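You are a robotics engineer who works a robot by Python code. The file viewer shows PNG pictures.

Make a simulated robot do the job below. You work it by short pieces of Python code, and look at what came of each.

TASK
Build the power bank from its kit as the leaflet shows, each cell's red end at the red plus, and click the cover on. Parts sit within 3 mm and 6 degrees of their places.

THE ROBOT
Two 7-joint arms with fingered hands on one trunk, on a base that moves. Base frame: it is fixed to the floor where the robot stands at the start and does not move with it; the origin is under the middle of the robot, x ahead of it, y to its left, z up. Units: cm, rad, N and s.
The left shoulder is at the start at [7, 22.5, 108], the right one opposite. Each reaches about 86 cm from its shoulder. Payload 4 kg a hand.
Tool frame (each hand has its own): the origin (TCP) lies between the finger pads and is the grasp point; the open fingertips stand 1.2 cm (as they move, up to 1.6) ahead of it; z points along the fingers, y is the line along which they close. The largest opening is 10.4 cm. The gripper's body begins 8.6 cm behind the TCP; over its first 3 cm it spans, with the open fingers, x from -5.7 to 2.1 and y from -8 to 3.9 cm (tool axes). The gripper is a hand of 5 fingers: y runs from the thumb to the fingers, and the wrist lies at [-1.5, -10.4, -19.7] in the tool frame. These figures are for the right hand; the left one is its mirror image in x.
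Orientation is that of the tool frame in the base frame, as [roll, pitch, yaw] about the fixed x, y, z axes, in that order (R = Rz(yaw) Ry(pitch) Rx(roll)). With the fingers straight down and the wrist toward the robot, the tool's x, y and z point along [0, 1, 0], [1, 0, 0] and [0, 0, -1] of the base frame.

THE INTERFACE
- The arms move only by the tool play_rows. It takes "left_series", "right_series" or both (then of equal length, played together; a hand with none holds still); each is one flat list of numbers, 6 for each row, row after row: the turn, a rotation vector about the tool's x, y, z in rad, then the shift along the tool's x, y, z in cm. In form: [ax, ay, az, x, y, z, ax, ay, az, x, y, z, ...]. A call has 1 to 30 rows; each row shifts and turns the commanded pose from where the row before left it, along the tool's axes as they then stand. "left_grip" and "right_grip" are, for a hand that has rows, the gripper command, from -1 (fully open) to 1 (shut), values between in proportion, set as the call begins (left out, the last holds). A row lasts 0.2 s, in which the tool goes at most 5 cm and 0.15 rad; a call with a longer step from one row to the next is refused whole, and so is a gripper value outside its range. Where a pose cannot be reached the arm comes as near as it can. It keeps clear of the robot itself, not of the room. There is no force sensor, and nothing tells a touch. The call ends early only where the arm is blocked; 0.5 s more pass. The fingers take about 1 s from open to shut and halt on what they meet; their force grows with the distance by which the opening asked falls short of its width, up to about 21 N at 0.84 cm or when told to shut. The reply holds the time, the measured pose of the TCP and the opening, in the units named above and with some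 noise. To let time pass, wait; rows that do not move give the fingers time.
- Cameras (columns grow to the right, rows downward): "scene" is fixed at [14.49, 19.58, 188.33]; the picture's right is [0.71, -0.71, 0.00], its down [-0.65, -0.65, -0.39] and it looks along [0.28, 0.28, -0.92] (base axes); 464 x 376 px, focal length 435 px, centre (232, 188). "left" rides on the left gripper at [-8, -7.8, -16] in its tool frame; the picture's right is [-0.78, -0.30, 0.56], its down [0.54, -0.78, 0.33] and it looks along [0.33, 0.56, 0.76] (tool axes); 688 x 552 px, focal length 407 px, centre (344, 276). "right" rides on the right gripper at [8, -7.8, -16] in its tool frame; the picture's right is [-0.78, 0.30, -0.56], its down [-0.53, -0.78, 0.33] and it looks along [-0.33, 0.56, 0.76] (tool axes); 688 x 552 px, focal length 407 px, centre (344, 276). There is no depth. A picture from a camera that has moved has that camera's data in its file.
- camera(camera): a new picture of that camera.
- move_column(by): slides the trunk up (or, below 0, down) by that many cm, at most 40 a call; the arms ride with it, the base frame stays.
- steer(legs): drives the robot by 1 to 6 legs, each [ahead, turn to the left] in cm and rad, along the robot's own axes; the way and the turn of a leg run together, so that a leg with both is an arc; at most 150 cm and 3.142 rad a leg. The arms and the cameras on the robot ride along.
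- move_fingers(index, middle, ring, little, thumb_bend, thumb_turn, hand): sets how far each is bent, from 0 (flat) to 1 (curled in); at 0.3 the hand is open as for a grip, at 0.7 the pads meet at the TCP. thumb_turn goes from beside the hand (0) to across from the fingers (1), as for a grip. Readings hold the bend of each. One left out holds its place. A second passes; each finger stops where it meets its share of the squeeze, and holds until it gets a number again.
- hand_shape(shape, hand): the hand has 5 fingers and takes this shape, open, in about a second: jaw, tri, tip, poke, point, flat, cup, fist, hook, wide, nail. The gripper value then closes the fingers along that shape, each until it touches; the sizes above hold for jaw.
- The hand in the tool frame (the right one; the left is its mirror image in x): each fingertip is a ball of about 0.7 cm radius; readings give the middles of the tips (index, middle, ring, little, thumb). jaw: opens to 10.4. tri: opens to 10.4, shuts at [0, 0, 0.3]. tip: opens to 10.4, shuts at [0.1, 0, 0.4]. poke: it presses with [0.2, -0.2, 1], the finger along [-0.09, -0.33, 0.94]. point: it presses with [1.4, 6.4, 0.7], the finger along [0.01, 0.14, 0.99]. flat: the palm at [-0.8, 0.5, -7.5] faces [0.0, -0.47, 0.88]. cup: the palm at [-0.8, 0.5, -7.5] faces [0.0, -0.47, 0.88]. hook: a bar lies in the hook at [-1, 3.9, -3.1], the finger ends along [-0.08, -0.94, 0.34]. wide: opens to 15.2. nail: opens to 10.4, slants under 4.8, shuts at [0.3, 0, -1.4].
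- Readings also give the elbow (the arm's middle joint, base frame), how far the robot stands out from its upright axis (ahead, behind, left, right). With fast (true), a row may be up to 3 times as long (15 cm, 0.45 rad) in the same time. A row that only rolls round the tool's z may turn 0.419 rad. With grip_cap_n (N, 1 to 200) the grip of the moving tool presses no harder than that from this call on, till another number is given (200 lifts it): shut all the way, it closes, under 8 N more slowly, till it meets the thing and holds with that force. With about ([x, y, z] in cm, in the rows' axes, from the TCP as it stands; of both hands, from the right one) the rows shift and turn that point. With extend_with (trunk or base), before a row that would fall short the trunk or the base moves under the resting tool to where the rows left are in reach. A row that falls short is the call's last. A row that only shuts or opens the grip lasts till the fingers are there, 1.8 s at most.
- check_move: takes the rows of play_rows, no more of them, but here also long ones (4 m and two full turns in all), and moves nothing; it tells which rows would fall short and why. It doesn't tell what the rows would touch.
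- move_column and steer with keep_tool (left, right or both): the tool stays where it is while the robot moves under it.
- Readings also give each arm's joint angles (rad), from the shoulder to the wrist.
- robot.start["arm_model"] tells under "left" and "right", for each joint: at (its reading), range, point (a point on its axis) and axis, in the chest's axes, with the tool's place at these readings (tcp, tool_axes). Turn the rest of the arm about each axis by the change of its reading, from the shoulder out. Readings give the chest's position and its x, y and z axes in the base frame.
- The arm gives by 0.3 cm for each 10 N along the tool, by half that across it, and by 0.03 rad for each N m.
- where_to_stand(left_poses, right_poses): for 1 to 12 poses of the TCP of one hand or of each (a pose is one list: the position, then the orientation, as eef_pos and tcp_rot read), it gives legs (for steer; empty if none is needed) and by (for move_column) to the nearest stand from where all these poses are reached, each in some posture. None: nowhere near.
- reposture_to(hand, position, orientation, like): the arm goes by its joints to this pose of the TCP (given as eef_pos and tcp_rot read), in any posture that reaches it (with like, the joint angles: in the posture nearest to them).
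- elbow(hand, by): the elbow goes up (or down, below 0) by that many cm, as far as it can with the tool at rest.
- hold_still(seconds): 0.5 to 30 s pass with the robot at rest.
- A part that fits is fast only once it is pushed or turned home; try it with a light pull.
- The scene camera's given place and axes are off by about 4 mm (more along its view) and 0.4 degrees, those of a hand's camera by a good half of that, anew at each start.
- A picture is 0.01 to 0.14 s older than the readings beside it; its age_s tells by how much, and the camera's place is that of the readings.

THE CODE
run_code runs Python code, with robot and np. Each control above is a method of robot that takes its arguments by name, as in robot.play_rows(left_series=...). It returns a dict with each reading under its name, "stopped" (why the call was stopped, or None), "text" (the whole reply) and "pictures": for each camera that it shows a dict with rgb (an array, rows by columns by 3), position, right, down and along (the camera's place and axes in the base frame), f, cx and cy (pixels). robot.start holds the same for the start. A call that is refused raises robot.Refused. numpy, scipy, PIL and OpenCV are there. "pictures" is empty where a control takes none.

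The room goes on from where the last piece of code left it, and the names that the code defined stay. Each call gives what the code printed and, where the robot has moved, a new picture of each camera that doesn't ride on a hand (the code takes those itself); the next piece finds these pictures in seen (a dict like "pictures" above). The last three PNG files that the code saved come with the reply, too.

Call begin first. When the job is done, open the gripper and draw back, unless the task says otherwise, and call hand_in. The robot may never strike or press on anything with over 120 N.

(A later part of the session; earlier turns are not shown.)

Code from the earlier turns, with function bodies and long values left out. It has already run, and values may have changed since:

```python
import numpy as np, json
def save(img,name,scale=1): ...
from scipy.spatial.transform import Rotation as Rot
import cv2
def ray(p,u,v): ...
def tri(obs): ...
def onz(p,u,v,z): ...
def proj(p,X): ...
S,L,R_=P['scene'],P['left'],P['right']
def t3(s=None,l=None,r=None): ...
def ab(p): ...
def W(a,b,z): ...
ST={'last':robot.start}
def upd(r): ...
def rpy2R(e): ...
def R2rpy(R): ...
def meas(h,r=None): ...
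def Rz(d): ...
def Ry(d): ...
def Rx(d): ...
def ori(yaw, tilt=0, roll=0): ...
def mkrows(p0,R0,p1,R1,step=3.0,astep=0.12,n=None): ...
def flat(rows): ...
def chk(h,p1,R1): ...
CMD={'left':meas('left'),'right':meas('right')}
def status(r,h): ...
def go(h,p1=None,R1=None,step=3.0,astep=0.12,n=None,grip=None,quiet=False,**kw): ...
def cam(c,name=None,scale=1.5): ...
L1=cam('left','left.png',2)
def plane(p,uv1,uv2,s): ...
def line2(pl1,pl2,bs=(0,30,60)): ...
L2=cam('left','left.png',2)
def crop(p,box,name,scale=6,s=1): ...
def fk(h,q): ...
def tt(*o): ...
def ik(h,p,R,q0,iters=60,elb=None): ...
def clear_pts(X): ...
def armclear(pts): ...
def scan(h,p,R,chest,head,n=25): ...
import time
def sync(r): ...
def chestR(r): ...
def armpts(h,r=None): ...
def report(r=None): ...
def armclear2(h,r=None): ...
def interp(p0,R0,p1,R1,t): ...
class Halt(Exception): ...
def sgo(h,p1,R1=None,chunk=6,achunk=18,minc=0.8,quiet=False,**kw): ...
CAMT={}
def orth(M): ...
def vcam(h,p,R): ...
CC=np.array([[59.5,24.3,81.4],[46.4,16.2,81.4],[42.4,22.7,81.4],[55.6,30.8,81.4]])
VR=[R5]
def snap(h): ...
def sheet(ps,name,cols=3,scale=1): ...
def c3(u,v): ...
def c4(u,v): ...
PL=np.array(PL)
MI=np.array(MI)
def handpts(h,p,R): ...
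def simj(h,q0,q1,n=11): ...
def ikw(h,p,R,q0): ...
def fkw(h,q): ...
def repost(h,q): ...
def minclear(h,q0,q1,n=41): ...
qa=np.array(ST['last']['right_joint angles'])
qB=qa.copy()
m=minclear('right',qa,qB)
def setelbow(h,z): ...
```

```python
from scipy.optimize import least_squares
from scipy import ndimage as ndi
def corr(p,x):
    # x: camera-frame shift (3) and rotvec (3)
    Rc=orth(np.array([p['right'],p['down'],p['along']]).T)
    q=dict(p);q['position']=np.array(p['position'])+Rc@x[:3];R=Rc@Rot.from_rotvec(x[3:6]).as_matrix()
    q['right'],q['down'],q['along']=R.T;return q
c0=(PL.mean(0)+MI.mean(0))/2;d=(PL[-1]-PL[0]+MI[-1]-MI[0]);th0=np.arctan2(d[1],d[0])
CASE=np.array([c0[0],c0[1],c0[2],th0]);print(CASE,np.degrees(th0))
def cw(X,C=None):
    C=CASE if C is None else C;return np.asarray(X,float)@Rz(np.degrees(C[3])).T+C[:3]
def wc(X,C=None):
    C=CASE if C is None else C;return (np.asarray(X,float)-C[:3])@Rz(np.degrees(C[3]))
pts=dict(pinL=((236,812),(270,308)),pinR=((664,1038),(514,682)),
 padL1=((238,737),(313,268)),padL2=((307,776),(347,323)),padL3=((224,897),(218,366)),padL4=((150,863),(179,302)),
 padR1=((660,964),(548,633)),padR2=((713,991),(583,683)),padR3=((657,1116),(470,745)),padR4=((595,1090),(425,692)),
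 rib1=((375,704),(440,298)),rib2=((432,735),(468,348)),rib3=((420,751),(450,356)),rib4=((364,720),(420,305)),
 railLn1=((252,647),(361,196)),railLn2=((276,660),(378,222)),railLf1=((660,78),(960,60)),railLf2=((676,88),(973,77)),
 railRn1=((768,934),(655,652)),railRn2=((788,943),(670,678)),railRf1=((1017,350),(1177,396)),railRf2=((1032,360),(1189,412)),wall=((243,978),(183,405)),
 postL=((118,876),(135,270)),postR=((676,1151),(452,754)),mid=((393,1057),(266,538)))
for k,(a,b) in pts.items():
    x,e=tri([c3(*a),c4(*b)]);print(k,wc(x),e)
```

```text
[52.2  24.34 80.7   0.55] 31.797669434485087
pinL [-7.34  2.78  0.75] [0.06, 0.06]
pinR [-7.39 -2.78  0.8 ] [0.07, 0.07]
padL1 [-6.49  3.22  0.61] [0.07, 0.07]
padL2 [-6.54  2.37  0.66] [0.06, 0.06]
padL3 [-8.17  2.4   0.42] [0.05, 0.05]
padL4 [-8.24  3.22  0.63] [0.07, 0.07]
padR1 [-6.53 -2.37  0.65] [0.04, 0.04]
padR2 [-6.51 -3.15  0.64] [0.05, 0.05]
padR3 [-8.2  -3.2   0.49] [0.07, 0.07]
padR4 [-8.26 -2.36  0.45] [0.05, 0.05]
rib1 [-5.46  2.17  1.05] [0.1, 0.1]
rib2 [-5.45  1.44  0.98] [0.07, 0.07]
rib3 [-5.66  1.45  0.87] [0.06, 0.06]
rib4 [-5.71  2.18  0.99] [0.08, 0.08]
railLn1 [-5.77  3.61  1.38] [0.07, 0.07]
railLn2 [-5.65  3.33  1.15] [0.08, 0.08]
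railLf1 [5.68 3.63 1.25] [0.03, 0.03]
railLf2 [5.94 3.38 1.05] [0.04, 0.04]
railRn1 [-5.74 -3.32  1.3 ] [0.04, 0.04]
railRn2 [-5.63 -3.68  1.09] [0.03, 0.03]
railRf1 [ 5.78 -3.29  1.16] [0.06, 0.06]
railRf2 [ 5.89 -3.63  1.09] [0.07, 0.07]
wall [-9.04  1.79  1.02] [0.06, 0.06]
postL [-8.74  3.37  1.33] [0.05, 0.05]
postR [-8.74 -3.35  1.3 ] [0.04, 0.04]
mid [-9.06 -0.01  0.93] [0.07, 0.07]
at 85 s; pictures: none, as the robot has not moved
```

```python
PITCH=2.25
def caseboxes():
    B=[]
    for i in range(6):
        u=(i-2.5)*PITCH
        for s in (1,-1): B.append(([u-.14,min(s*1.42,s*2.2),0],[u+.14,max(s*1.42,s*2.2),1.0]))
    for s in (1,-1): B.append(([-5.8,min(s*3.3,s*3.9),0],[5.9,max(s*3.3,s*3.9),1.25]))
    return B
def occl(o,X,boxes,m=0.08):
    d=o-X;hid=np.zeros(len(X),bool)
    for lo,hi in boxes:
        lo=np.array(lo)-m;hi=np.array(hi)+m
        with np.errstate(divide='ignore',invalid='ignore'):
            t1=(lo-X)/d;t2=(hi-X)/d
        tn=np.minimum(t1,t2).max(1);tf=np.maximum(t1,t2).min(1)
        hid|=(tn<tf)&(tf>0.002)&(tn<1)
    return hid
def markedges(g):
    pitch,hv,s,w=g;X=[];N=[]
    for i in range(5):
        for side in (1,-1):
            c=np.array([(i-2)*pitch,side*hv,0])
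            for n in ([1,0,0],[-1,0,0],[0,1,0],[0,-1,0]):
                n=np.array(n,float);t=np.array([-n[1],n[0],0])
                for k in (-.45,-.22,0,.22,.45): X.append(c+n*s+t*k);N.append(n)
                if side==-1 or n[0]!=0:
                    for k in (-.28,.28): X.append(c+n*w+t*k);N.append(-n)
    return np.array(X),np.array(N)  # N points to the bright side
def edgefind(img,uv,nv,rng=4,thr=8):
    ts=np.arange(-rng-1,rng+1.01,.5)
    tv=np.c_[-nv[:,1],nv[:,0]];prof=0
    for k in (-.7,0,.7):
        P_=uv[:,None,:]+nv[:,None,:]*ts[None,:,None]+k*tv[:,None,:]
        prof=prof+ndi.map_coordinates(img,[P_[...,1]-.5,P_[...,0]-.5],order=1,mode='nearest')/3
    g=prof[:,2:]-prof[:,:-2];tt_=ts[1:-1]
    g=ndi.gaussian_filter1d(g,1,axis=1)
    j=np.clip(g.argmax(1),1,len(tt_)-2);i=np.arange(len(uv))
    a,b,c=g[i,j-1],g[i,j],g[i,j+1];den=a-2*b+c
    off=np.where(den<0,.5*(a-c)/np.where(den<0,den,-1),0)
    ok=(b>thr)&(b>=a)&(b>=c)
    return uv+nv*(tt_[j]+off*.5)[:,None],ok
def handmask_for(h):
    m=np.zeros((552,688),np.uint8)
    poly=np.array([[345,245],[370,220],[400,208],[470,185],[560,225],[688,330],[688,552],[540,552],[510,425],[380,480],[300,520],[268,500],[305,430],[350,415],[365,370],[420,320],[400,295],[370,280]])
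    cv2.fillPoly(m,[poly],1);m=m.astype(bool)
    return m if h=='right' else m[:,::-1]
HM={h:handmask_for(h) for h in ('left','right')}
def inimg(uv,mask=None):
    ok=(uv[:,0]>6)&(uv[:,0]<682)&(uv[:,1]>6)&(uv[:,1]<546)
    if mask is not None:
        ii=np.clip(uv.astype(int),0,[687,551]);ok&=~mask[ii[:,1],ii[:,0]]
    return ok
def markobs(q,C,g,rng,mask=None,extra=()):
    X,N=markedges(g);Xw=cw(X,C);uv=proj(q,Xw);t=np.c_[-N[:,1],N[:,0],N[:,2]]
    tv=proj(q,cw(X+t*.05,C))-uv;nv=np.c_[tv[:,1],-tv[:,0]];nv/=np.linalg.norm(nv,axis=1)[:,None]
    nv*=np.sign(((proj(q,cw(X+N*.05,C))-uv)*nv).sum(1))[:,None]
    e,ok=edgefind(q['rgb'][...,1].astype(float),uv,nv,rng,12)
    ok&=inimg(uv,mask)&~occl(wc(q['position'],C),X,caseboxes()+list(extra))
    return np.where(ok)[0],e[ok],nv[ok]
def calib(views,h,C,g,xc,fixC=False,its=(5,3,2,2)):
    nV=len(views);dv=np.zeros((nV,6));sv=np.array([.03]*3+[.001]*3);sc=np.array([.22]*3+[.004]*3)
    for rng in its:
        obs=[markobs(corr(p,xc+dv[i]),C,g,rng,HM[h]) for i,p in enumerate(views)]
        def res(z):
            C_,g_,x_,d_=z[:4],z[4:8],z[8:14],z[14:].reshape(nV,6)
            Xw=cw(markedges(g_)[0],C_);out=[]
            for i,p in enumerate(views):
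                idx,e,nv=obs[i];rr=((proj(corr(p,x_+d_[i]),Xw[idx])-e)*nv).sum(1)/.5
                out.append(np.sign(rr)*np.sqrt(np.log1p(rr**2)))
            out+= [x_/sc,(d_/sv).ravel()]
            if fixC: out+=[(C_-C)/[.01,.01,.01,.0005],(g_[:2]-g[:2])/.001]
            return np.concatenate(out)
        s=least_squares(res,np.r_[C,g,xc,dv.ravel()],x_scale=np.r_[[.1,.1,.1,.01],[.02]*4,sc,np.tile(sv,nV)],max_nfev=15)
        z=s.x;g,xc,dv=z[4:8],z[8:14],z[14:].reshape(nV,6)
        if not fixC: C=z[:4]
    cov=np.linalg.inv(s.jac.T@s.jac);sd=np.sqrt(np.diag(cov))
    print('n',[len(o[0]) for o in obs],'rms',np.sqrt(np.mean(s.fun**2)))
    with np.printoptions(precision=4):
        print('C',z[:4],np.degrees(z[3]),sd[:4]);print('g',g);print('xc',xc,sd[8:14]);print('dv/sv\n',(dv/sv).round(1))
    return z[:4],g,xc,dv
t0=time.time()
G=np.array([2.25,2.47,.68,.11])
CASE,G,XR,DV=calib(VR,'right',CASE,G,np.zeros(6))
print(time.time()-t0)
```

```text
n [216, 227, 220, 209, 178, 190, 171, 114, 101] rms 0.39330954686345326
C [52.0998 24.3498 80.2685  0.5552] 31.812856605893632 [0.0328 0.0488 0.0814 0.0023]
g [2.2215 2.4716 0.649  0.1031]
xc [-0.3268  0.2315  0.238   0.003   0.0028 -0.0037] [0.0589 0.0485 0.089  0.0015 0.0012 0.0017]
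dv/sv
 [[-0.9 -1.4  3.   1.4 -0.4 -1.9]
 [-1.2  2.9  3.2 -0.7 -0.6 -2.7]
 [ 1.5 -1.6 -2.1  0.7  1.3  1.3]
 [ 0.  -1.  -1.7  0.2  0.6  2.5]
 [-1.9  0.  -1.7  0.5 -1.7  0.2]
 [-0.8 -0.1 -0.4  0.4 -1.  -0.8]
 [ 0.7  0.8 -0.5 -1.4 -0.6  0.8]
 [ 2.   0.1  0.3 -0.5  2.   0.8]
 [ 0.4  0.4  0.1 -0.4  0.6 -0.3]]
11.566343545913696
at 85 s; pictures: none, as the robot has not moved
```

```python
with np.printoptions(precision=3):
    for p in VR[1:]:
        pm,Rm=p['tool'];Rc=orth(np.array([p['right'],p['down'],p['along']]).T)
        print(Rm.T@(p['position']-pm),Rot.from_matrix(CAMT['right'][1].T@Rm.T@Rc).as_rotvec()*1000)
    for i in range(4):
        r=upd(robot.hold_still(seconds=0.5));p=cam('right');pm,Rm=meas('right');Rc=orth(np.array([p['right'],p['down'],p['along']]).T)
        print('tcp',pm,np.array(r['right_tcp_rot']),'cam',p['position'],p['along'],'rel',Rm.T@(p['position']-pm),Rot.from_matrix(CAMT['right'][1].T@Rm.T@Rc).as_rotvec()*1000,r['chest position'])
    for i in range(3):
        p=cam('right');print(p['position'],p['along'],p['age_s'])
```

```text
[  8.176  -7.886 -16.05 ] [-1.431 -0.078 -1.82 ]
[  8.168  -7.793 -15.873] [-2.636 -1.677 -4.666]
[  8.073  -7.728 -15.82 ] [-3.016 -1.154 -2.421]
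[  8.062  -7.704 -15.766] [-1.759  4.346 -1.539]
[  8.092  -7.731 -15.842] [-3.832 -2.077 -1.283]
[  8.14   -7.725 -15.984] [-0.605  1.019 -1.226]
[  8.023  -7.776 -15.86 ] [-0.501 -0.976 -3.008]
[  8.006  -7.684 -15.85 ] [-3.36  -1.664 -1.16 ]
tcp [53.19 13.89 85.54] [ 2.918  0.024 -3.103] cam [45.32  2.4  99.18] [ 0.321  0.723 -0.611] rel [  7.978  -7.832 -15.97 ] [-2.838 -0.463 -1.838] [3.09, 13.4, 96.45]
tcp [53.2  13.91 85.52] [ 2.918  0.024 -3.103] cam [45.34  2.42 99.16] [ 0.321  0.723 -0.611] rel [  7.968  -7.832 -15.969] [-2.828 -0.673 -1.461] [3.1, 13.41, 96.45]
tcp [53.2  13.91 85.52] [ 2.918  0.024 -3.103] cam [45.34  2.42 99.16] [ 0.321  0.723 -0.611] rel [  7.968  -7.832 -15.969] [-2.852 -0.735 -1.437] [3.1, 13.42, 96.45]
tcp [53.2  13.91 85.52] [ 2.918  0.024 -3.103] cam [45.34  2.42 99.16] [ 0.321  0.723 -0.611] rel [  7.968  -7.832 -15.969] [-2.914 -0.64  -1.428] [3.1, 13.42, 96.45]
[45.34  2.42 99.16] [ 0.321  0.723 -0.611] 0.099
[45.34  2.42 99.16] [ 0.321  0.723 -0.611] 0.099
[45.34  2.42 99.16] [ 0.321  0.723 -0.611] 0.099
at 87 s; pictures: scene
```

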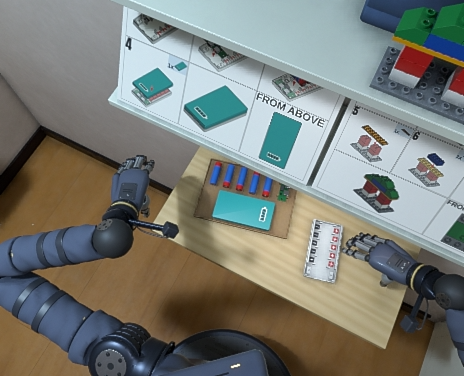

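```python
def settle(t=1.0): return upd(robot.hold_still(seconds=t))
def snap(h,t=1.0):
    if t: settle(t)
    p=cam(h);p['tool']=meas(h);p['cmd']=CMD[h];p['tips']=np.array(ST['last'][h+'_fingertips']);return p
VR=[snap('right',0)]
for a,b,z,y,t,ro in [(54,0,84.5,80,5,0),(54,-4,85,60,0,0),(54,-2,87,50,10,-20),(53,0,86,45,0,15),(53,0,85,30,0,0),(57,-3,84,20,0,0),(58,2,85,10,0,0),(54,3,87,25,15,0)]:
    try:
        sgo('right',W(a,b,z),ori(y,t,ro),quiet=True);VR.append(snap('right'));status(ST['last'],'right');print(armclear2('right'),np.array(ST['last']['right_joint angles']))
    except Halt as e: print('halt',e)
CASE,G,XR,DV=calib(VR,'right',CASE,G,XR)
```

```text
right t 89.0 stop None pos [51.37 16.43 84.45] abz [53.93  0.13 84.45] rpy [175.1    0.   169.65] w 10.37 elbow [ 34.68 -36.89  93.44] err [-0.1   0.1  -0.05] [-0.09  0.02 -0.35]
[ 3.64 21.34 13.94] [ 1.34  1.07 -1.06  2.12  1.62 -1.16  0.03]
right t 91.6 stop None pos [52.6  12.67 85.03] abz [53.97 -3.83 85.03] rpy [179.91  -0.06 150.06] w 10.37 elbow [ 33.33 -38.1   95.31] err [-0.08  0.15  0.03] [0.11 0.   0.06]
[ 4.12 23.91 15.69] [ 1.42  1.14 -1.1   2.2   1.48 -1.28  0.39]
right t 94.2 stop None pos [52.09 14.55 86.97] abz [54.05 -1.88 86.97] rpy [169.6   19.6  136.54] w 10.37 elbow [ 37.6  -34.46  95.97] err [ 0.01  0.13 -0.03] [-0.09  0.21  0.08]
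[10.88 31.35 14.15] [ 1.51  0.98 -1.18  2.44  0.96 -1.57  0.8 ]
right t 98.0 stop None pos [50.61 16.08 85.9 ] abz [53.1   0.02 85.9 ] rpy [-179.97  -15.13  134.93] w 10.37 elbow [ 34.25 -37.3   94.18] err [ 0.09  0.05 -0.1 ] [ 0.07  0.11 -0.06]
[ 4.44 24.16 14.91] [ 1.41  1.1  -1.08  2.21  1.47 -1.25  0.81]
right t 100.8 stop None pos [50.54 16.04 85.06] abz [53.02  0.01 85.06] rpy [-179.79   -0.17  120.03] w 10.37 elbow [ 39.03 -33.1   96.09] err [0.02 0.01 0.06] [0.05 0.26 0.03]
[ 7.33 27.77 14.  ] [ 1.53  0.92 -1.19  2.31  1.18 -1.62  1.18]
right t 102.6 stop None pos [55.25 14.5  83.92] abz [57.05 -2.88 83.92] rpy [-179.91    0.17  109.95] w 10.37 elbow [ 38.98 -33.43  95.81] err [ 0.01  0.12 -0.08] [-0.19  0.03 -0.05]
[ 5.19 24.28 13.32] [ 1.5   0.93 -1.22  2.21  1.09 -1.64  1.22]
right t 104.6 stop None pos [54.54 19.78 84.94] abz [57.97  2.36 84.94] rpy [-179.85    0.11   99.87] w 10.37 elbow [ 43.44 -27.43  96.86] err [-0.14  0.34 -0.06] [-0.14  0.13 -0.13]
[ 3.89 23.55 11.76] [ 1.57  0.69 -1.28  2.11  1.06 -1.81  1.47]
right t 107.5 stop None pos [50.5  19.49 86.93] abz [54.03  3.31 86.93] rpy [165.18  -0.11 114.94] w 10.37 elbow [ 41.35 -30.68  97.38] err [-0.07  0.3  -0.07] [ 0.03  0.21 -0.06]
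[11.67 28.6  13.56] [ 1.6   0.81 -1.3   2.42  0.89 -1.69  1.44]
n [107, 147, 178, 173, 215, 211, 226, 223, 176] rms 0.32164839738583323
C [52.064  24.3337 80.3545  0.5524] 31.652680925197032 [0.0351 0.0515 0.078  0.0025]
g [2.2176 2.4673 0.648  0.1036]
xc [-0.3603  0.1454  0.2457  0.0013  0.0035 -0.0017] [0.0582 0.0527 0.0935 0.0017 0.0012 0.0018]
dv/sv
 [[-0.1 -0.3  0.9  0.  -0.2 -0.1]
 [-0.1  0.3 -0.4  0.1 -0.1 -0.4]
 [ 0.8 -1.1 -0.5  0.9  0.6  0.8]
 [ 0.5  0.1 -0.   0.1  0.3 -0.3]
 [-0.4  2.1 -1.1 -1.3 -0.6 -0.7]
 [ 0.5 -0.4  0.9  0.1  0.4 -0. ]
 [-1.   1.8 -1.  -1.7 -0.5  0.4]
 [-2.2 -1.9  1.9  1.2 -0.9  0.8]
 [ 1.8 -0.6 -0.5  0.7  1.3 -0.5]]
at 107 s; pictures: scene
```

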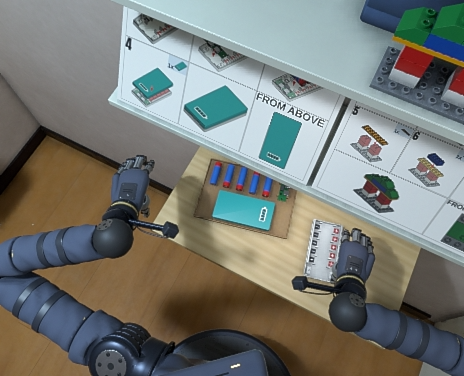

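```python
r=ST['last'];q0=np.array(r['left_joint angles'])
best=None
for seed in ([1.2,0.9,-1.0,2.3,1.4,-1.5,0.5],[1.6,0.9,-1.4,2.2,1.6,-1.3,0.2]):
    qL,e=ikw('left',W(44,32,92),ori(-35,10),seed);print(qL,e,minclear('left',q0,qL))
simj('left',q0,qL,6)
```

```text
[ 1.24  1.21 -0.65  2.32  1.81 -1.28  0.14] 1.748360863234941e-07 (array([ 8.97, 23.71,  7.82]), array([16.44, 38.14, 22.93]))
[ 1.66  1.32 -1.14  2.32  1.89 -1.11  0.09] 6.013772602171719e-05 (array([ 8.97, 23.76,  8.02]), array([16.45, 38.14, 25.03]))
0.0 tcp [45.19 49.71 96.09] hand [ 8.97 24.44 11.86] arm [23.75 45.45 29.84] elb [13.68 67.8  98.68]
0.2 tcp [44.12 49.35 93.74] hand [10.16 25.08 10.43] arm [23.39 45.09 29.75] elb [11.56 67.87 97.88]
0.4 tcp [43.83 46.8  91.71] hand [11.18 25.28  9.06] arm [22.54 44.24 28.51] elb [11.34 67.9  95.7 ]
0.6 tcp [44.19 42.01 90.89] hand [11.39 24.33  8.13] arm [20.76 42.43 26.61] elb [13.46 67.82 94.02]
0.8 tcp [44.32 36.39 91.28] hand [10.87 23.77  8.13] arm [18.43 40.09 25.17] elb [16.94 67.54 94.59]
1.0 tcp [44. 32. 92.] hand [10.57 24.38  8.76] arm [16.45 38.14 25.47] elb [19.76 67.01 98.04]
at 107 s; pictures: none, as the robot has not moved
```

```python
r=repost('left',qL)
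try:
    sgo('left',W(45,22,100),ori(-25,45))
except Halt as e: print(e)
p=snap('left');save(p['rgb'],'left.png',1.5);print(ab(p['position']));LU=p
```

```text
base [3.16, 13.59, 0.382] chest [ 6.95 11.99 94.11] stop None
left tcp [44.06 31.94 91.91] elbow [19.28 66.92 98.55] wrist [ 36.8   43.82 109.69] clear(shelf,wall,table) [16.5  38.2  25.79] q [-1.17  1.83  1.74  2.28  1.98 -1.09  0.07]
right tcp [54.03  3.31 86.92] elbow [ 41.36 -30.53  96.76] wrist [ 39.11  -0.26 103.43] clear(shelf,wall,table) [15.64 33.64 17.54] q [ 1.66  0.81 -1.27  2.4   0.96 -1.7   1.42]
left hand would fall short: row 5 (row 5: joint 4 at its end (1 is at the shoulder); short by 2.2 cm and 0.105 rad; the last pose is in reach with the trunk moved by -5.0 cm; with extend_with the robot looks for a place from which the rows are in reach)
left fingertips at the last pose, as now bent (base frame): [[39.8, 32.2, 104.0], [40.7, 33.7, 104.0], [41.2, 35.3, 104.3], [40.4, 37.3, 105.5], [32.5, 36.3, 95.8]]
[ 31.1   35.4  106.42]
at 114 s; pictures: scene, left.png
```

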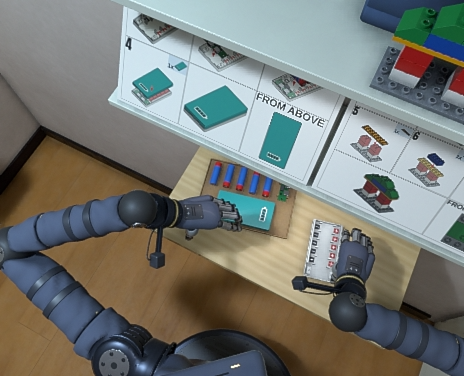

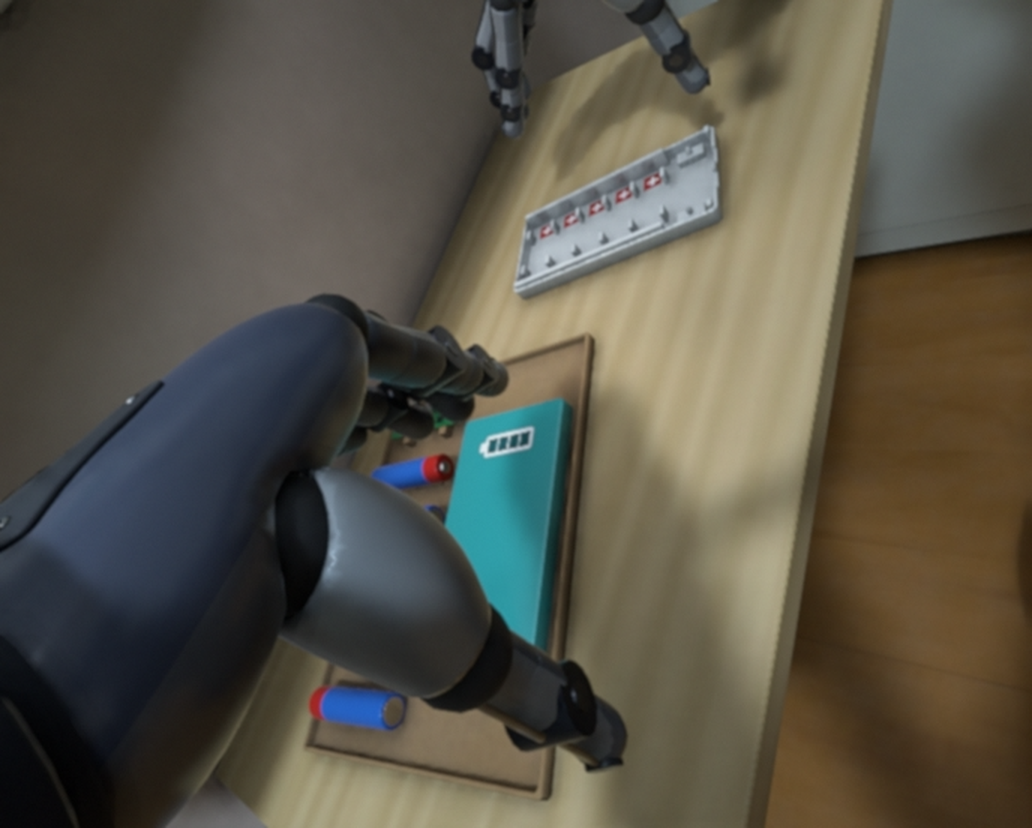

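```python
r=setelbow('left',88);report()
```

```text
elbow [19.24 66.81 98.52] [-1.17  1.83  1.74  2.28  1.98 -1.09  0.07] [12.61 34.31 21.51]
base [3.16, 13.59, 0.382] chest [ 6.94 11.99 94.11] stop None
left tcp [44.05 31.96 91.92] elbow [19.27 66.93 98.54] wrist [ 36.79  43.82 109.69] clear(shelf,wall,table) [16.51 38.21 25.79] q [-1.17  1.83  1.74  2.28  1.98 -1.09  0.07]
right tcp [54.03  3.31 86.92] elbow [ 41.35 -30.52  96.76] wrist [ 39.1   -0.26 103.44] clear(shelf,wall,table) [15.64 33.65 17.55] q [ 1.66  0.81 -1.27  2.4   0.96 -1.7   1.42]
at 115 s; pictures: scene
```

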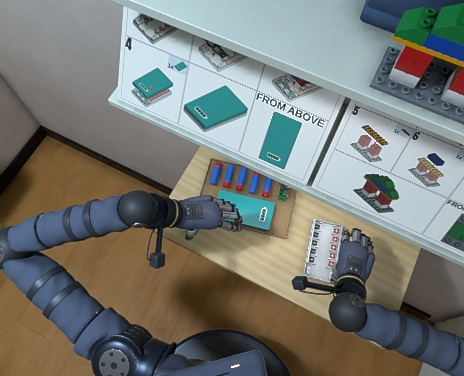

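```python
r=ST['last'];q0=np.array(r['left_joint angles'])
for seed in ([1.2,0.9,-1.0,2.3,1.4,-1.5,0.5],[1.6,0.9,-1.4,2.2,1.6,-1.3,0.2]):
    qL,e=ikw('left',W(47,21,90),ori(-35,10),seed);print(qL,e,minclear('left',q0,qL))
simj('left',q0,qL,6)
m=minclear('left',q0,qL)
if m[0].min()>4: r=repost('left',qL)
```

```text
[ 1.38  0.76 -0.82  2.26  1.49 -1.4   0.46] 1.7033784224296055e-05 (array([10.3 , 20.  ,  4.32]), array([13.4 , 34.6 , 12.46]))
[ 1.71  0.9  -1.21  2.26  1.6  -1.12  0.47] 3.873411536451712e-06 (array([ 9.97, 20.16,  6.22]), array([13.45, 34.76, 17.17]))
0.0 tcp [43.98 32.01 92.12] hand [10.49 24.4   8.87] arm [16.51 38.21 25.79] elb [19.27 66.93 98.54]
0.2 tcp [44.94 39.32 91.95] hand [10.09 23.29  8.56] arm [18.71 40.39 26.98] elb [12.79 67.84 97.25]
0.4 tcp [45.68 41.37 90.91] hand [10.95 22.69  7.01] arm [19.65 41.01 24.68] elb [11.35 67.88 91.5 ]
0.6 tcp [47.38 36.38 90.49] hand [11.05 20.85  6.23] arm [17.63 38.33 20.37] elb [16.65 66.9  86.95]
0.8 tcp [47.84 27.38 91.1 ] hand [10.05 20.26  6.92] arm [14.3  35.2  17.23] elb [25.52 64.71 88.7 ]
1.0 tcp [47. 21. 90.] hand [10.98 21.38  6.76] arm [13.65 35.14 19.93] elb [31.91 61.21 97.9 ]
base [3.16, 13.59, 0.382] chest [ 6.98 11.97 93.38] stop None
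left tcp [46.96 21.   89.95] elbow [ 23.84  58.91 112.94] wrist [ 39.74  32.76 107.64] clear(shelf,wall,table) [13.76 35.26 25.65] q [-0.55  2.32  0.95  2.26  1.98 -0.56  0.3 ]
right tcp [54.03  3.31 86.92] elbow [ 41.4  -30.48  96.39] wrist [ 39.15  -0.29 103.42] clear(shelf,wall,table) [15.61 33.6  17.25] q [ 1.67  0.8  -1.26  2.39  0.99 -1.71  1.42]
at 120 s; pictures: scene
```

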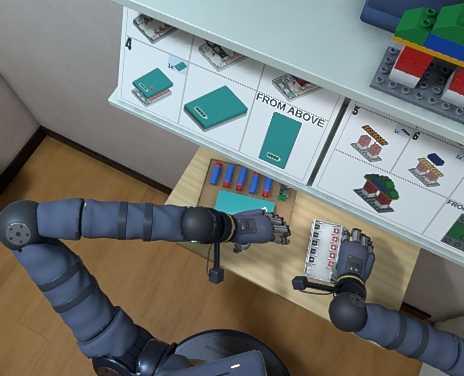

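```python
print(r['text'])
p,R=fkw('left',qL);print(p,R2rpy(R),qL)
import inspect
try: print(inspect.signature(robot.reposture_to))
except Exception as e: print(e)
```

```text
clock: 120.4
left_eef_pos: [38.41, 34.22, 89.95]
left_tcp_rot: [2.966, -0.002, 0.963]
left_width: 10.39
left_shape: jaw
left_bend: [0.3, 0.3, 0.3, 0.3, 0.3, 0.97]
left_fingertips: [[-0.63, 5.84, 0.23], [1.13, 5.85, 0.41], [2.81, 5.98, 0.0], [4.31, 5.66, -1.88], [0.03, -5.93, 0.2]]
left_joint angles: [-0.552, 2.32, 0.955, 2.257, 1.979, -0.559, 0.298]
left_elbow: [4.78, 63.36, 112.73]
right_eef_pos: [50.5, 19.49, 86.92]
right_tcp_rot: [2.883, -0.002, 2.006]
right_width: 10.37
right_shape: jaw
right_bend: [0.3, 0.3, 0.3, 0.3, 0.3, 0.97]
right_fingertips: [[0.59, 5.85, 0.36], [-1.06, 5.85, 0.39], [-2.8, 5.95, 0.03], [-4.35, 5.62, -1.91], [0.04, -5.91, 0.26]]
right_joint angles: [1.67, 0.803, -1.258, 2.389, 0.988, -1.705, 1.415]
right_elbow: [48.71, -16.39, 96.18]
trunk travel left (down, up): [-43.5, 50.5]
robot x, y, heading: [3.16, 13.59, 0.382]
stands out: [53.3, 27.0, 53.2, 52.1]
chest position: [3.03, 13.52, 93.38]
chest axes: [[0.9274, 0.374, -0.0002], [-0.374, 0.9274, 0.0], [0.0002, 0.0, 1.0]]
[38.49 34.22 89.27] [2.97 0.   0.96] [ 1.71  0.9  -1.21  2.26  1.6  -1.12  0.47]
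(**given)
at 120 s; pictures: none, as the robot has not moved
```

```python
WR={'left':np.array([1.5,-10.4,-19.7]),'right':np.array([-1.5,-10.4,-19.7])}
sh=armpts('left')[1];Rb=chestR(ST['last']);print(ab(sh))
d=30;beta=np.arccos((33.1**2+d*d-31**2)/(2*33.1*d))
w=sh+Rb@np.array([np.sin(beta)*.707,np.cos(beta),np.sin(beta)*.707])*d
R=ori(-20,15);p=w-R@WR['left'];print(ab(w),ab(p),np.degrees(beta))
try: sgo('left',p,R,chunk=10)
except Halt as e: print(e)
report()
```

```text
[12.24 34.92 93.39]
[ 29.1   51.88 111.49] [40.19 41.45 95.15] 58.60389124992967
left t 123.9 stop None pos [25.75 51.76 95.15] abz [40.2  41.55 95.15] rpy [165.13   0.17  69.79] w 10.39 elbow [10.54 68.04 92.42] err [-0.02  0.1  -0.  ] [-0.12  0.18 -0.21]
   clear [20.23 41.93 25.62] q [-0.12  1.45  0.91  2.32  1.98 -1.31  0.1 ]
base [3.16, 13.59, 0.382] chest [ 6.99 11.9  94.82] stop None
left tcp [40.2  41.55 95.15] elbow [10.67 67.76 92.18] wrist [ 29.17  51.96 111.48] clear(shelf,wall,table) [24.13 45.83 29.83] q [-0.12  1.45  0.91  2.32  1.98 -1.31  0.1 ]
right tcp [54.02  3.32 86.93] elbow [ 41.36 -30.7   96.99] wrist [ 39.12  -0.35 103.26] clear(shelf,wall,table) [15.7  33.64 17.65] q [ 1.64  0.81 -1.29  2.41  0.94 -1.69  1.43]
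at 124 s; pictures: scene
```

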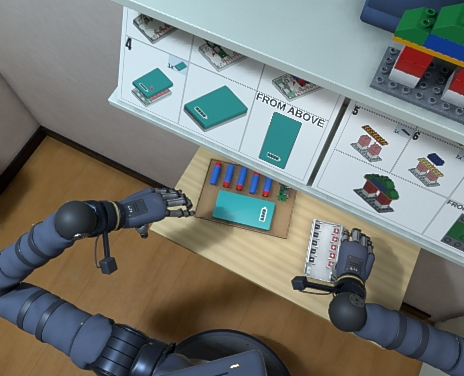

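```python
setelbow('left',85)
try:
    sgo('left',W(46,33,97),ori(-25,30),chunk=5)
    report()
except Halt as e: print(e)
p=snap('left');save(p['rgb'],'left.png',1.5);print(ab(p['position']));LU=p
```

```text
elbow [19.79 65.3  85.4 ] [ 0.66  1.12  0.34  2.32  1.83 -1.68  0.23] [20.08 41.78 19.43]
left t 128.1 stop None pos [33.98 45.2  96.93] abz [46.06 32.81 96.93] rpy [150.17   0.06  64.74] w 10.39 elbow [25.15 62.83 83.5 ] err [ 0.11 -0.16 -0.07] [ 0.02  0.18 -0.26]
   clear [16.16 37.84 13.32] q [ 0.78  0.95  0.04  2.38  1.57 -1.39  0.27]
base [3.16, 13.59, 0.382] chest [ 6.99 11.98 95.81] stop None
left tcp [46.06 32.81 96.93] elbow [25.08 62.85 83.64] wrist [ 33.26  46.87 108.99] clear(shelf,wall,table) [20.06 41.74 17.87] q [ 0.78  0.95  0.04  2.38  1.57 -1.39  0.27]
right tcp [54.03  3.31 86.92] elbow [ 41.34 -30.7   97.53] wrist [ 39.14  -0.27 103.41] clear(shelf,wall,table) [15.62 33.66 18.04] q [ 1.62  0.81 -1.3   2.42  0.91 -1.68  1.44]
[ 29.7   37.05 106.96]
at 129 s; pictures: scene, left.png
```

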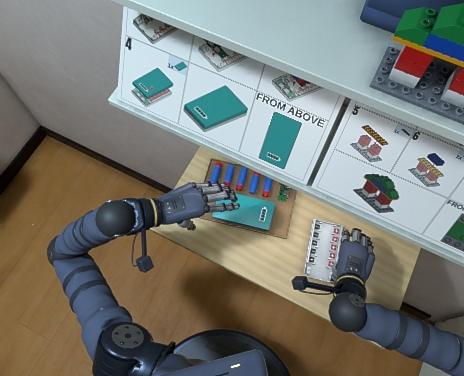

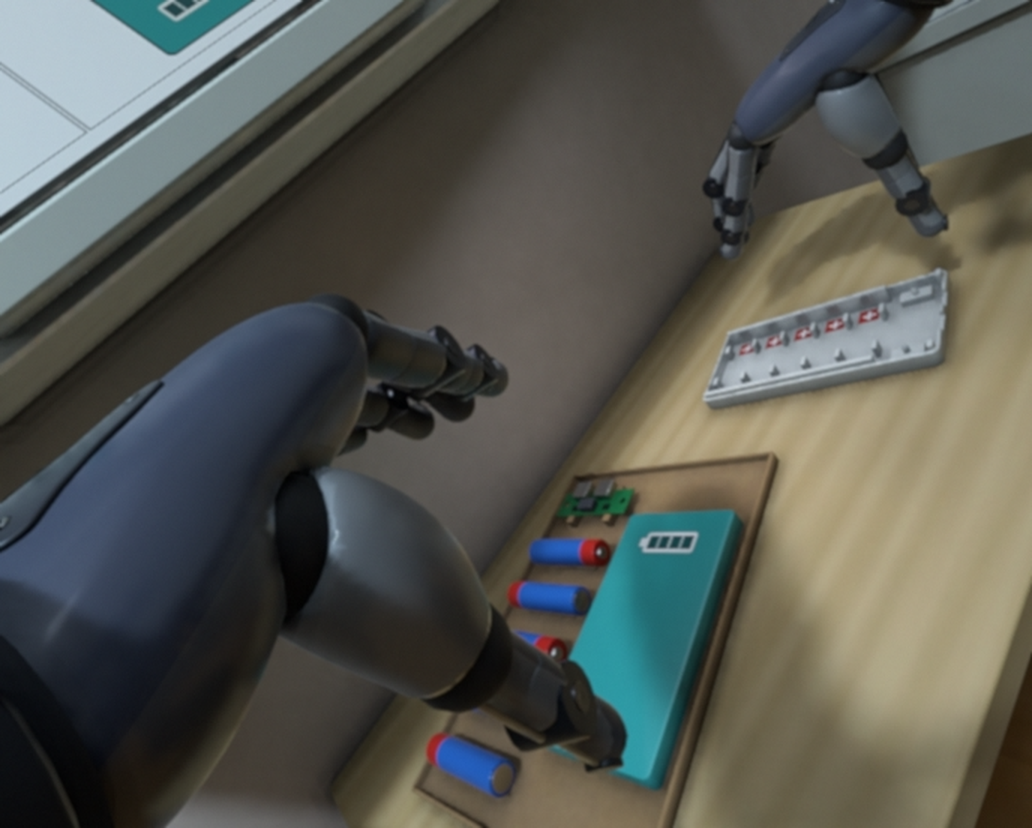

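```python
crop(LU,(0,0,540,450),'c1.png',3,1.5)
def slope(p,u,v,s):
    o,d=ray(p,u/s,v/s);o=ab(o);d=ab(d);return o,d
for n,uvs in dict(top=[(0,235),(315,0)],bot=[(0,338),(425,0)],cl_top=[(0,375),(460,0)],cl_bot=[(0,425),(497,0)]).items():
    for uv in uvs:
        o,d=slope(LU,*uv,1.5);print(n,[(a,round(o[2]+d[2]/d[0]*(a-o[0]),2)) for a in (53.6,58,64,73)])
for p,uv,s in [(L1,(625,735),2),(L1,(1376,178),2),(L2,(745,1089),2),(L2,(1376,735),2),(L,(392,0),1.5),(R_,(130,0),1.5)]:
    o,d=slope(p,*uv,s);print('bot',o,[(a,round(o[2]+d[2]/d[0]*(a-o[0]),2)) for a in (53,53.6,54.5,55.5)])
```

```text
top [(53.6, np.float64(113.34)), (58, np.float64(114.51)), (64, np.float64(116.11)), (73, np.float64(118.52))]
top [(53.6, np.float64(113.48)), (58, np.float64(114.68)), (64, np.float64(116.31)), (73, np.float64(118.77))]
bot [(53.6, np.float64(111.24)), (58, np.float64(112.02)), (64, np.float64(113.1)), (73, np.float64(114.71))]
bot [(53.6, np.float64(111.24)), (58, np.float64(112.03)), (64, np.float64(113.11)), (73, np.float64(114.72))]
cl_top [(53.6, np.float64(110.48)), (58, np.float64(111.13)), (64, np.float64(112.01)), (73, np.float64(113.34))]
cl_top [(53.6, np.float64(110.44)), (58, np.float64(111.08)), (64, np.float64(111.95)), (73, np.float64(113.26))]
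cl_bot [(53.6, np.float64(109.46)), (58, np.float64(109.92)), (64, np.float64(110.55)), (73, np.float64(111.49))]
cl_bot [(53.6, np.float64(109.53)), (58, np.float64(110.0)), (64, np.float64(110.64)), (73, np.float64(111.61))]
bot [ 20.52  37.52 120.83] [(53, np.float64(111.71)), (53.6, np.float64(111.54)), (54.5, np.float64(111.29)), (55.5, np.float64(111.01))]
bot [ 20.52  37.52 120.83] [(53, np.float64(111.47)), (53.6, np.float64(111.3)), (54.5, np.float64(111.04)), (55.5, np.float64(110.75))]
bot [ 27.24  44.39 133.93] [(53, np.float64(111.68)), (53.6, np.float64(111.16)), (54.5, np.float64(110.39)), (55.5, np.float64(109.52))]
bot [ 27.24  44.39 133.93] [(53, np.float64(112.12)), (53.6, np.float64(111.61)), (54.5, np.float64(110.85)), (55.5, np.float64(110.01))]
bot [ 33.26  26.21 119.47] [(53, np.float64(112.04)), (53.6, np.float64(111.81)), (54.5, np.float64(111.47)), (55.5, np.float64(111.09))]
bot [ 38.44   1.83 126.99] [(53, np.float64(114.21)), (53.6, np.float64(113.68)), (54.5, np.float64(112.89)), (55.5, np.float64(112.01))]
at 129 s; pictures: c1.png
```

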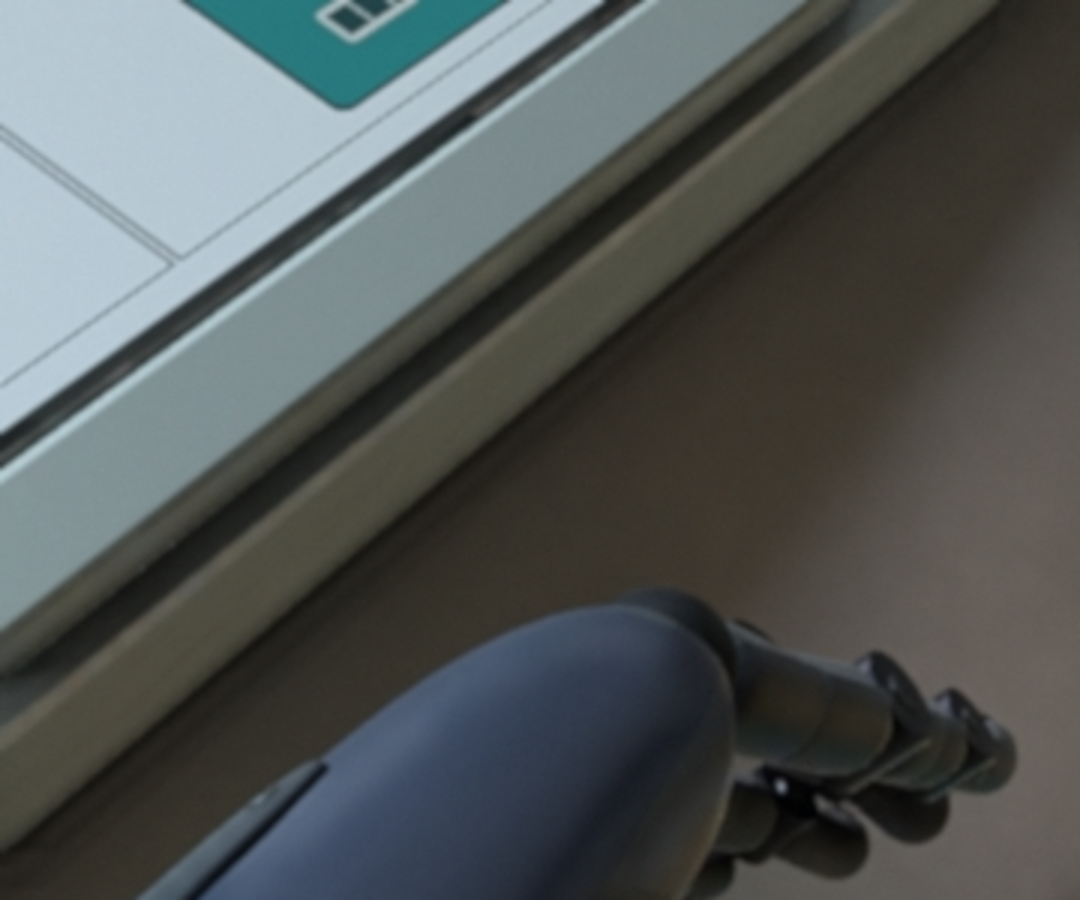

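```python
sgo('left',W(42,42,95),ori(-20,15),chunk=6)
BP=W(66,22.5,81)
cands=[(62,10,85,20,0,0),(64,13,85,45,0,0),(63,12,85,75,0,0),(62,12,85,100,0,10)]
for a,b,z,y,t,ro in cands:
    R=ori(y,t,ro);p=W(a,b,z)
    print((a,b,z,y,t,ro),proj(vcam('right',p,R),BP).round(),'wrist',ab(p+R@WR['right']),clear_pts(handpts('right',p,R)).min(0))
```

```text
left t 130.8 stop None pos [27.38 52.98 95.  ] abz [42.12 42.22 95.  ] rpy [164.9    0.29  69.67] w 10.39 elbow [19.45 65.72 85.25] err [0.05 0.25 0.  ] [-0.3   0.   -0.33]
   clear [18.31 40.01 19.29] q [ 0.61  1.11  0.32  2.29  1.78 -1.64  0.16]
(62, 10, 85, 20, 0, 0) [130. 174.] wrist [ 51.67   8.07 104.7 ] [9.   7.12 2.7 ]
(64, 13, 85, 45, 0, 0) [227. 208.] wrist [ 55.46   6.88 104.7 ] [9.   3.96 2.7 ]
(63, 12, 85, 75, 0, 0) [314. 203.] wrist [ 58.66   2.43 104.7 ] [9.09 5.31 2.7 ]
(62, 12, 85, 100, 0, 10) [392. 248.] wrist [ 65.48   1.04 104.14] [7.85 5.89 2.8 ]
at 131 s; pictures: scene
```

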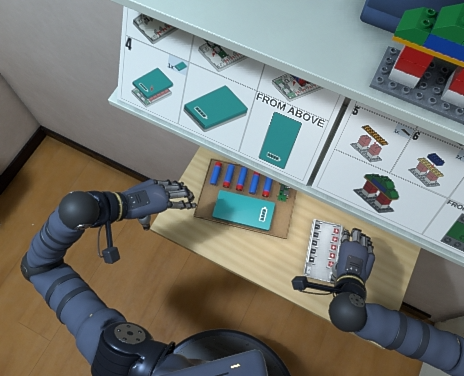

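```python
VB=[]
for a,b,z,y,t,ro in [(63,17,85,20,0,0),(64,14,84.5,50,0,0),(64,12,84.5,80,0,0)]:
    try:
        sgo('right',W(a,b,z),ori(y,t,ro),chunk=4,minc=0.3);VB.append(snap('right'))
    except Halt as e: print('halt',e);break
def cc(p): return corr(p,XR)
def around(p,X,name,half=60,scale=8,q=None):
    u,v=proj(q or cc(p),X).round().astype(int);box=(u-half,v-half,u+half,v+half);crop(p,box,name,scale);return box
BOX=[around(p,BP,f'c{i}.png',60,8) for i,p in enumerate(VB)];print(BOX)
```

```text
right t 135.1 stop None pos [54.95 35.02 85.04] abz [62.97 16.77 85.04] rpy [-179.91    0.34  110.12] w 10.37 elbow [ 48.17 -15.06  97.71] err [ 0.04 -0.23  0.04] [-0.35 -0.03  0.12]
   clear [ 1.39 18.52 10.49] q [ 1.62  0.29 -1.36  1.7   1.   -1.68  1.34]
right t 138.1 stop None pos [57.01 32.39 84.52] abz [64.14 13.64 84.52] rpy [-179.79    0.34  140.2 ] w 10.37 elbow [ 46.44 -21.7   96.09] err [ 0.24 -0.31  0.02] [-0.38 -0.13  0.2 ]
   clear [ 1.76 15.17  9.55] q [ 1.55  0.49 -1.3   1.74  1.16 -1.36  0.74]
right t 141.1 stop None pos [57.41 30.65 84.55] abz [63.99 11.86 84.55] rpy [-179.79    0.17  169.94] w 10.37 elbow [ 45.58 -23.75  94.37] err [ 0.03 -0.14  0.05] [-0.23 -0.13 -0.06]
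   clear [ 1.88 10.63  8.64] q [ 1.48  0.56 -1.2   1.62  1.49 -1.26  0.03]
[(np.int64(181), np.int64(201), np.int64(301), np.int64(321)), (np.int64(198), np.int64(148), np.int64(318), np.int64(268)), (np.int64(262), np.int64(135), np.int64(382), np.int64(255))]
at 142 s; pictures: scene, c0.png, c1.png, c2.png
```

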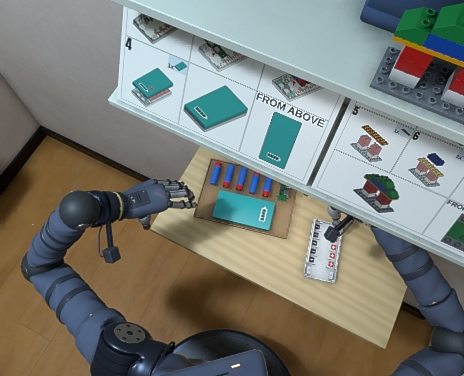

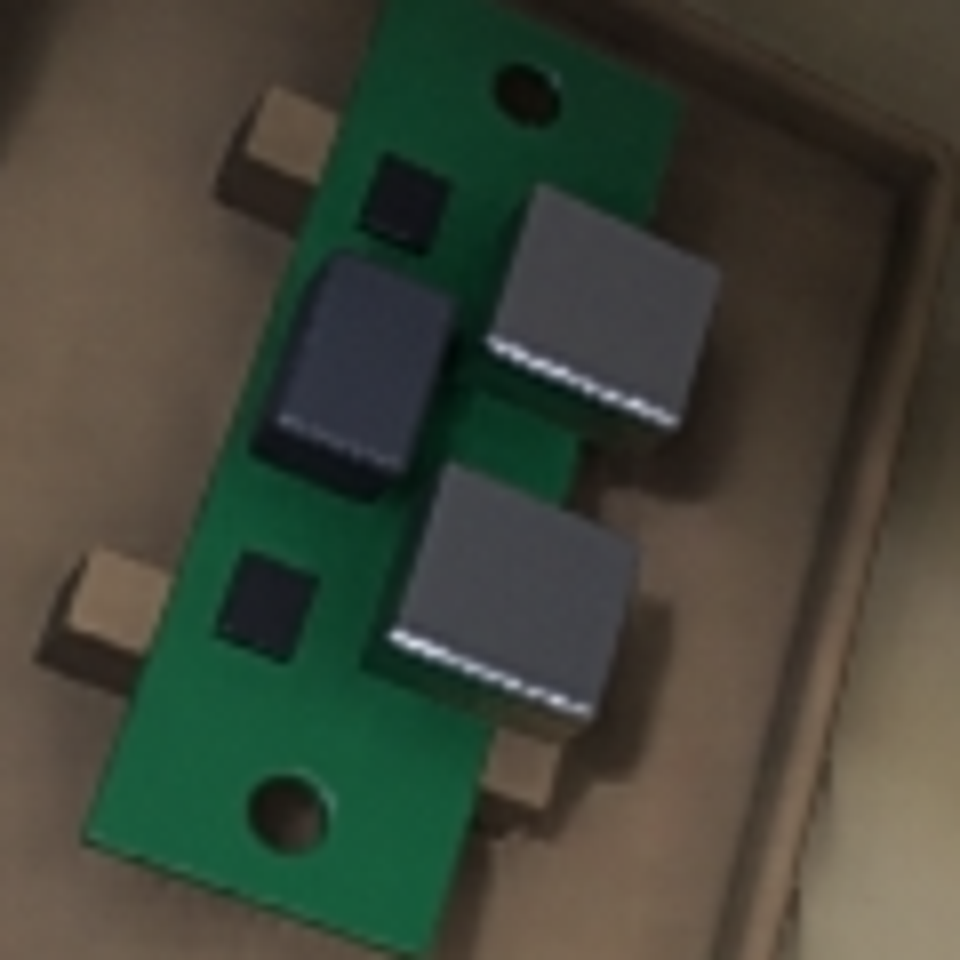

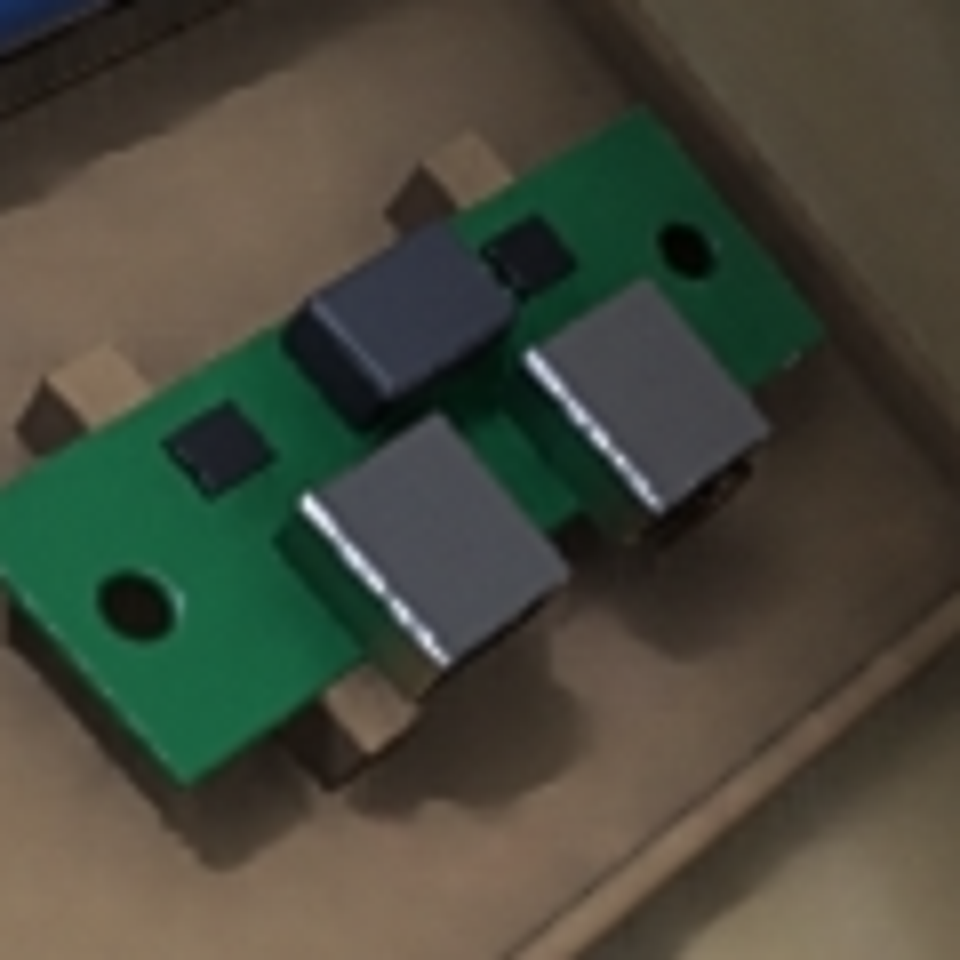

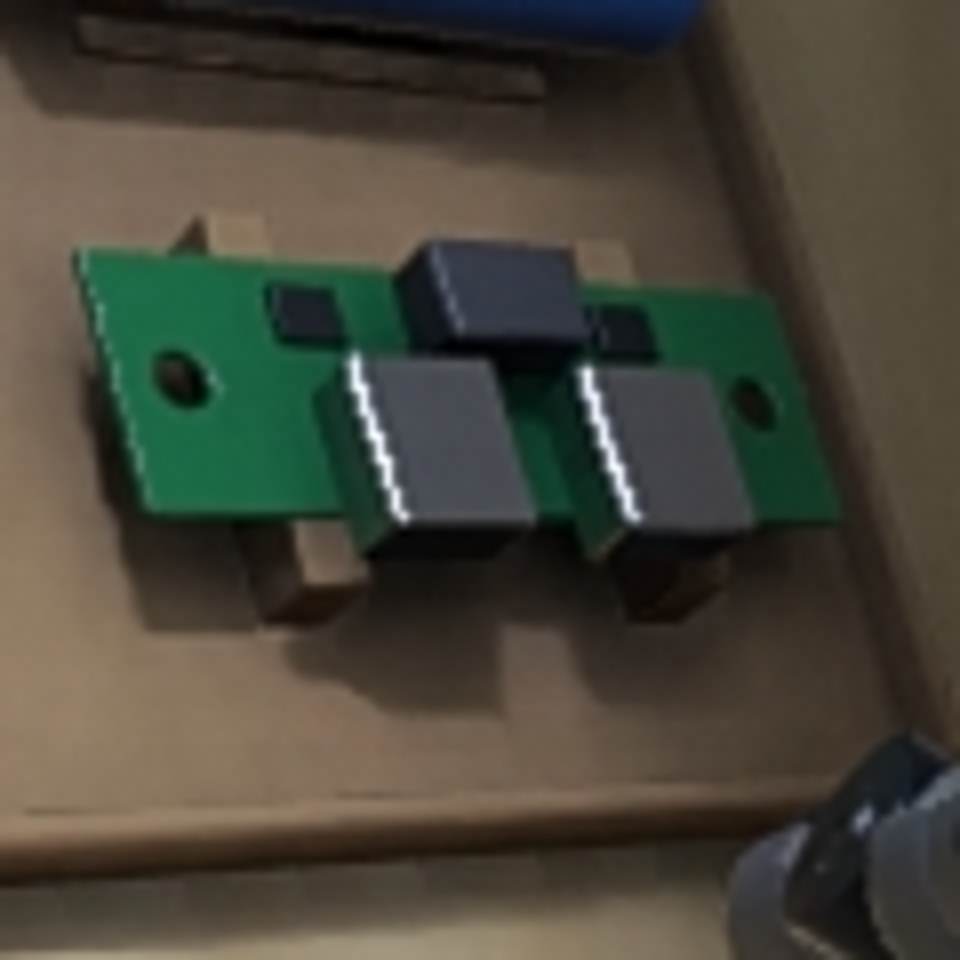

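```python
def ob(i,uv): return (cc(VB[i]),BOX[i][0]+uv[0]/8,BOX[i][1]+uv[1]/8)
F=dict(holeN=[(289,814),(139,605),(183,379)],holeF=[(528,94),(686,251),(756,405)],
 cNL=[(83,836),None,(77,250)],cNR=[(428,957),(188,783),(146,513)],cFR=[(686,101),(824,328),(840,520)],cFL=[None,(642,107),(770,294)],
 p1a=[(390,637),(300,499),(348,356)],p1b=[(450,461),(437,413),(492,358)],p1c=[(640,546),(570,574),(535,524)],p1d=[(590,717),(447,666),(402,522)],
 p2a=[(486,343),(524,353),(578,367)],p2b=[(541,183),(648,279),(712,369)],p2c=[(721,271),(770,430),(756,530)],p2d=[(678,428),(660,513),(631,523)],
 bl_a=[(277,420),(308,296),(427,241)],bl_b=[(338,249),(443,219),(569,244)],bl_c=[(459,298),(516,313),(590,343)],bl_d=[(402,471),(385,392),(461,338)],
 sup1=[(70,620),(47,377),(205,215)],sup2=[(540,806),(372,752),(302,587)],sup2b=[None,(330,790),(262,622)],sup1b=[(35,657),(17,432),None],
 sup3=[(247,152),(422,163),(576,240)])
FW={}
for k,v in F.items():
    x,e=tri([ob(i,uv) for i,uv in enumerate(v) if uv]);FW[k]=x;FW[k+'_e']=e
bc=(FW['holeN']+FW['holeF'])/2;d=FW['holeF']-FW['holeN'];bth=np.arctan2(d[1],d[0])
print('centre',bc,ab(bc),np.degrees(bth),np.linalg.norm(d))
BRD=np.r_[bc,bth+np.pi/2]   # board frame: x away from the ports, like the case's u
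for k in F: print(k,wc(FW[k],BRD),FW[k+'_e'])
def k3(u,v): return (cc(VR[4]),u,v)
save(VR[4]['rgb'],'c0.png',2)
```

```text
centre [55.79 41.86 81.31] [65.84 23.03 81.31] 30.872232643663146 5.62919563225391
holeN [0.   2.81 0.02] [0.04, 0.11, 0.08]
holeF [ 0.   -2.81 -0.02] [0.04, 0.13, 0.09]
cNL [1.11 3.34 0.  ] [0.02, 0.02]
cNR [-1.09  3.38 -0.03] [0.05, 0.1, 0.05]
cFR [-1.07 -3.36 -0.  ] [0.03, 0.1, 0.07]
cFL [ 0.95 -3.09  0.27] [0.1, 0.1]
p1a [-0.1   1.75  0.63] [0.04, 0.12, 0.08]
p1b [-0.12  0.48  0.69] [0.04, 0.14, 0.11]
p1c [-1.48  0.45  0.6 ] [0.04, 0.12, 0.08]
p1d [-1.49  1.71  0.61] [0.04, 0.12, 0.1]
p2a [-0.1  -0.45  0.63] [0.04, 0.11, 0.07]
p2b [-0.12 -1.73  0.7 ] [0.04, 0.14, 0.11]
p2c [-1.49 -1.79  0.58] [0.03, 0.12, 0.08]
p2d [-1.5  -0.45  0.65] [0.04, 0.12, 0.09]
bl_a [0.97 0.65 0.6 ] [0.03, 0.1, 0.07]
bl_b [ 0.96 -0.63  0.68] [0.04, 0.13, 0.12]
bl_c [ 0.15 -0.68  0.58] [0.05, 0.13, 0.07]
bl_d [0.15 0.62 0.58] [0.03, 0.12, 0.1]
sup1 [ 1.57  2.05 -0.21] [0.04, 0.13, 0.09]
sup2 [-1.58  2.06 -0.25] [0.05, 0.09, 0.05]
sup2b [-1.65  2.3  -0.59] [0.07, 0.07]
sup1b [ 1.58  1.9  -1.34] [0.05, 0.05]
sup3 [ 1.58 -1.52 -0.17] [0.04, 0.14, 0.11]
at 142 s; pictures: c0.png
```

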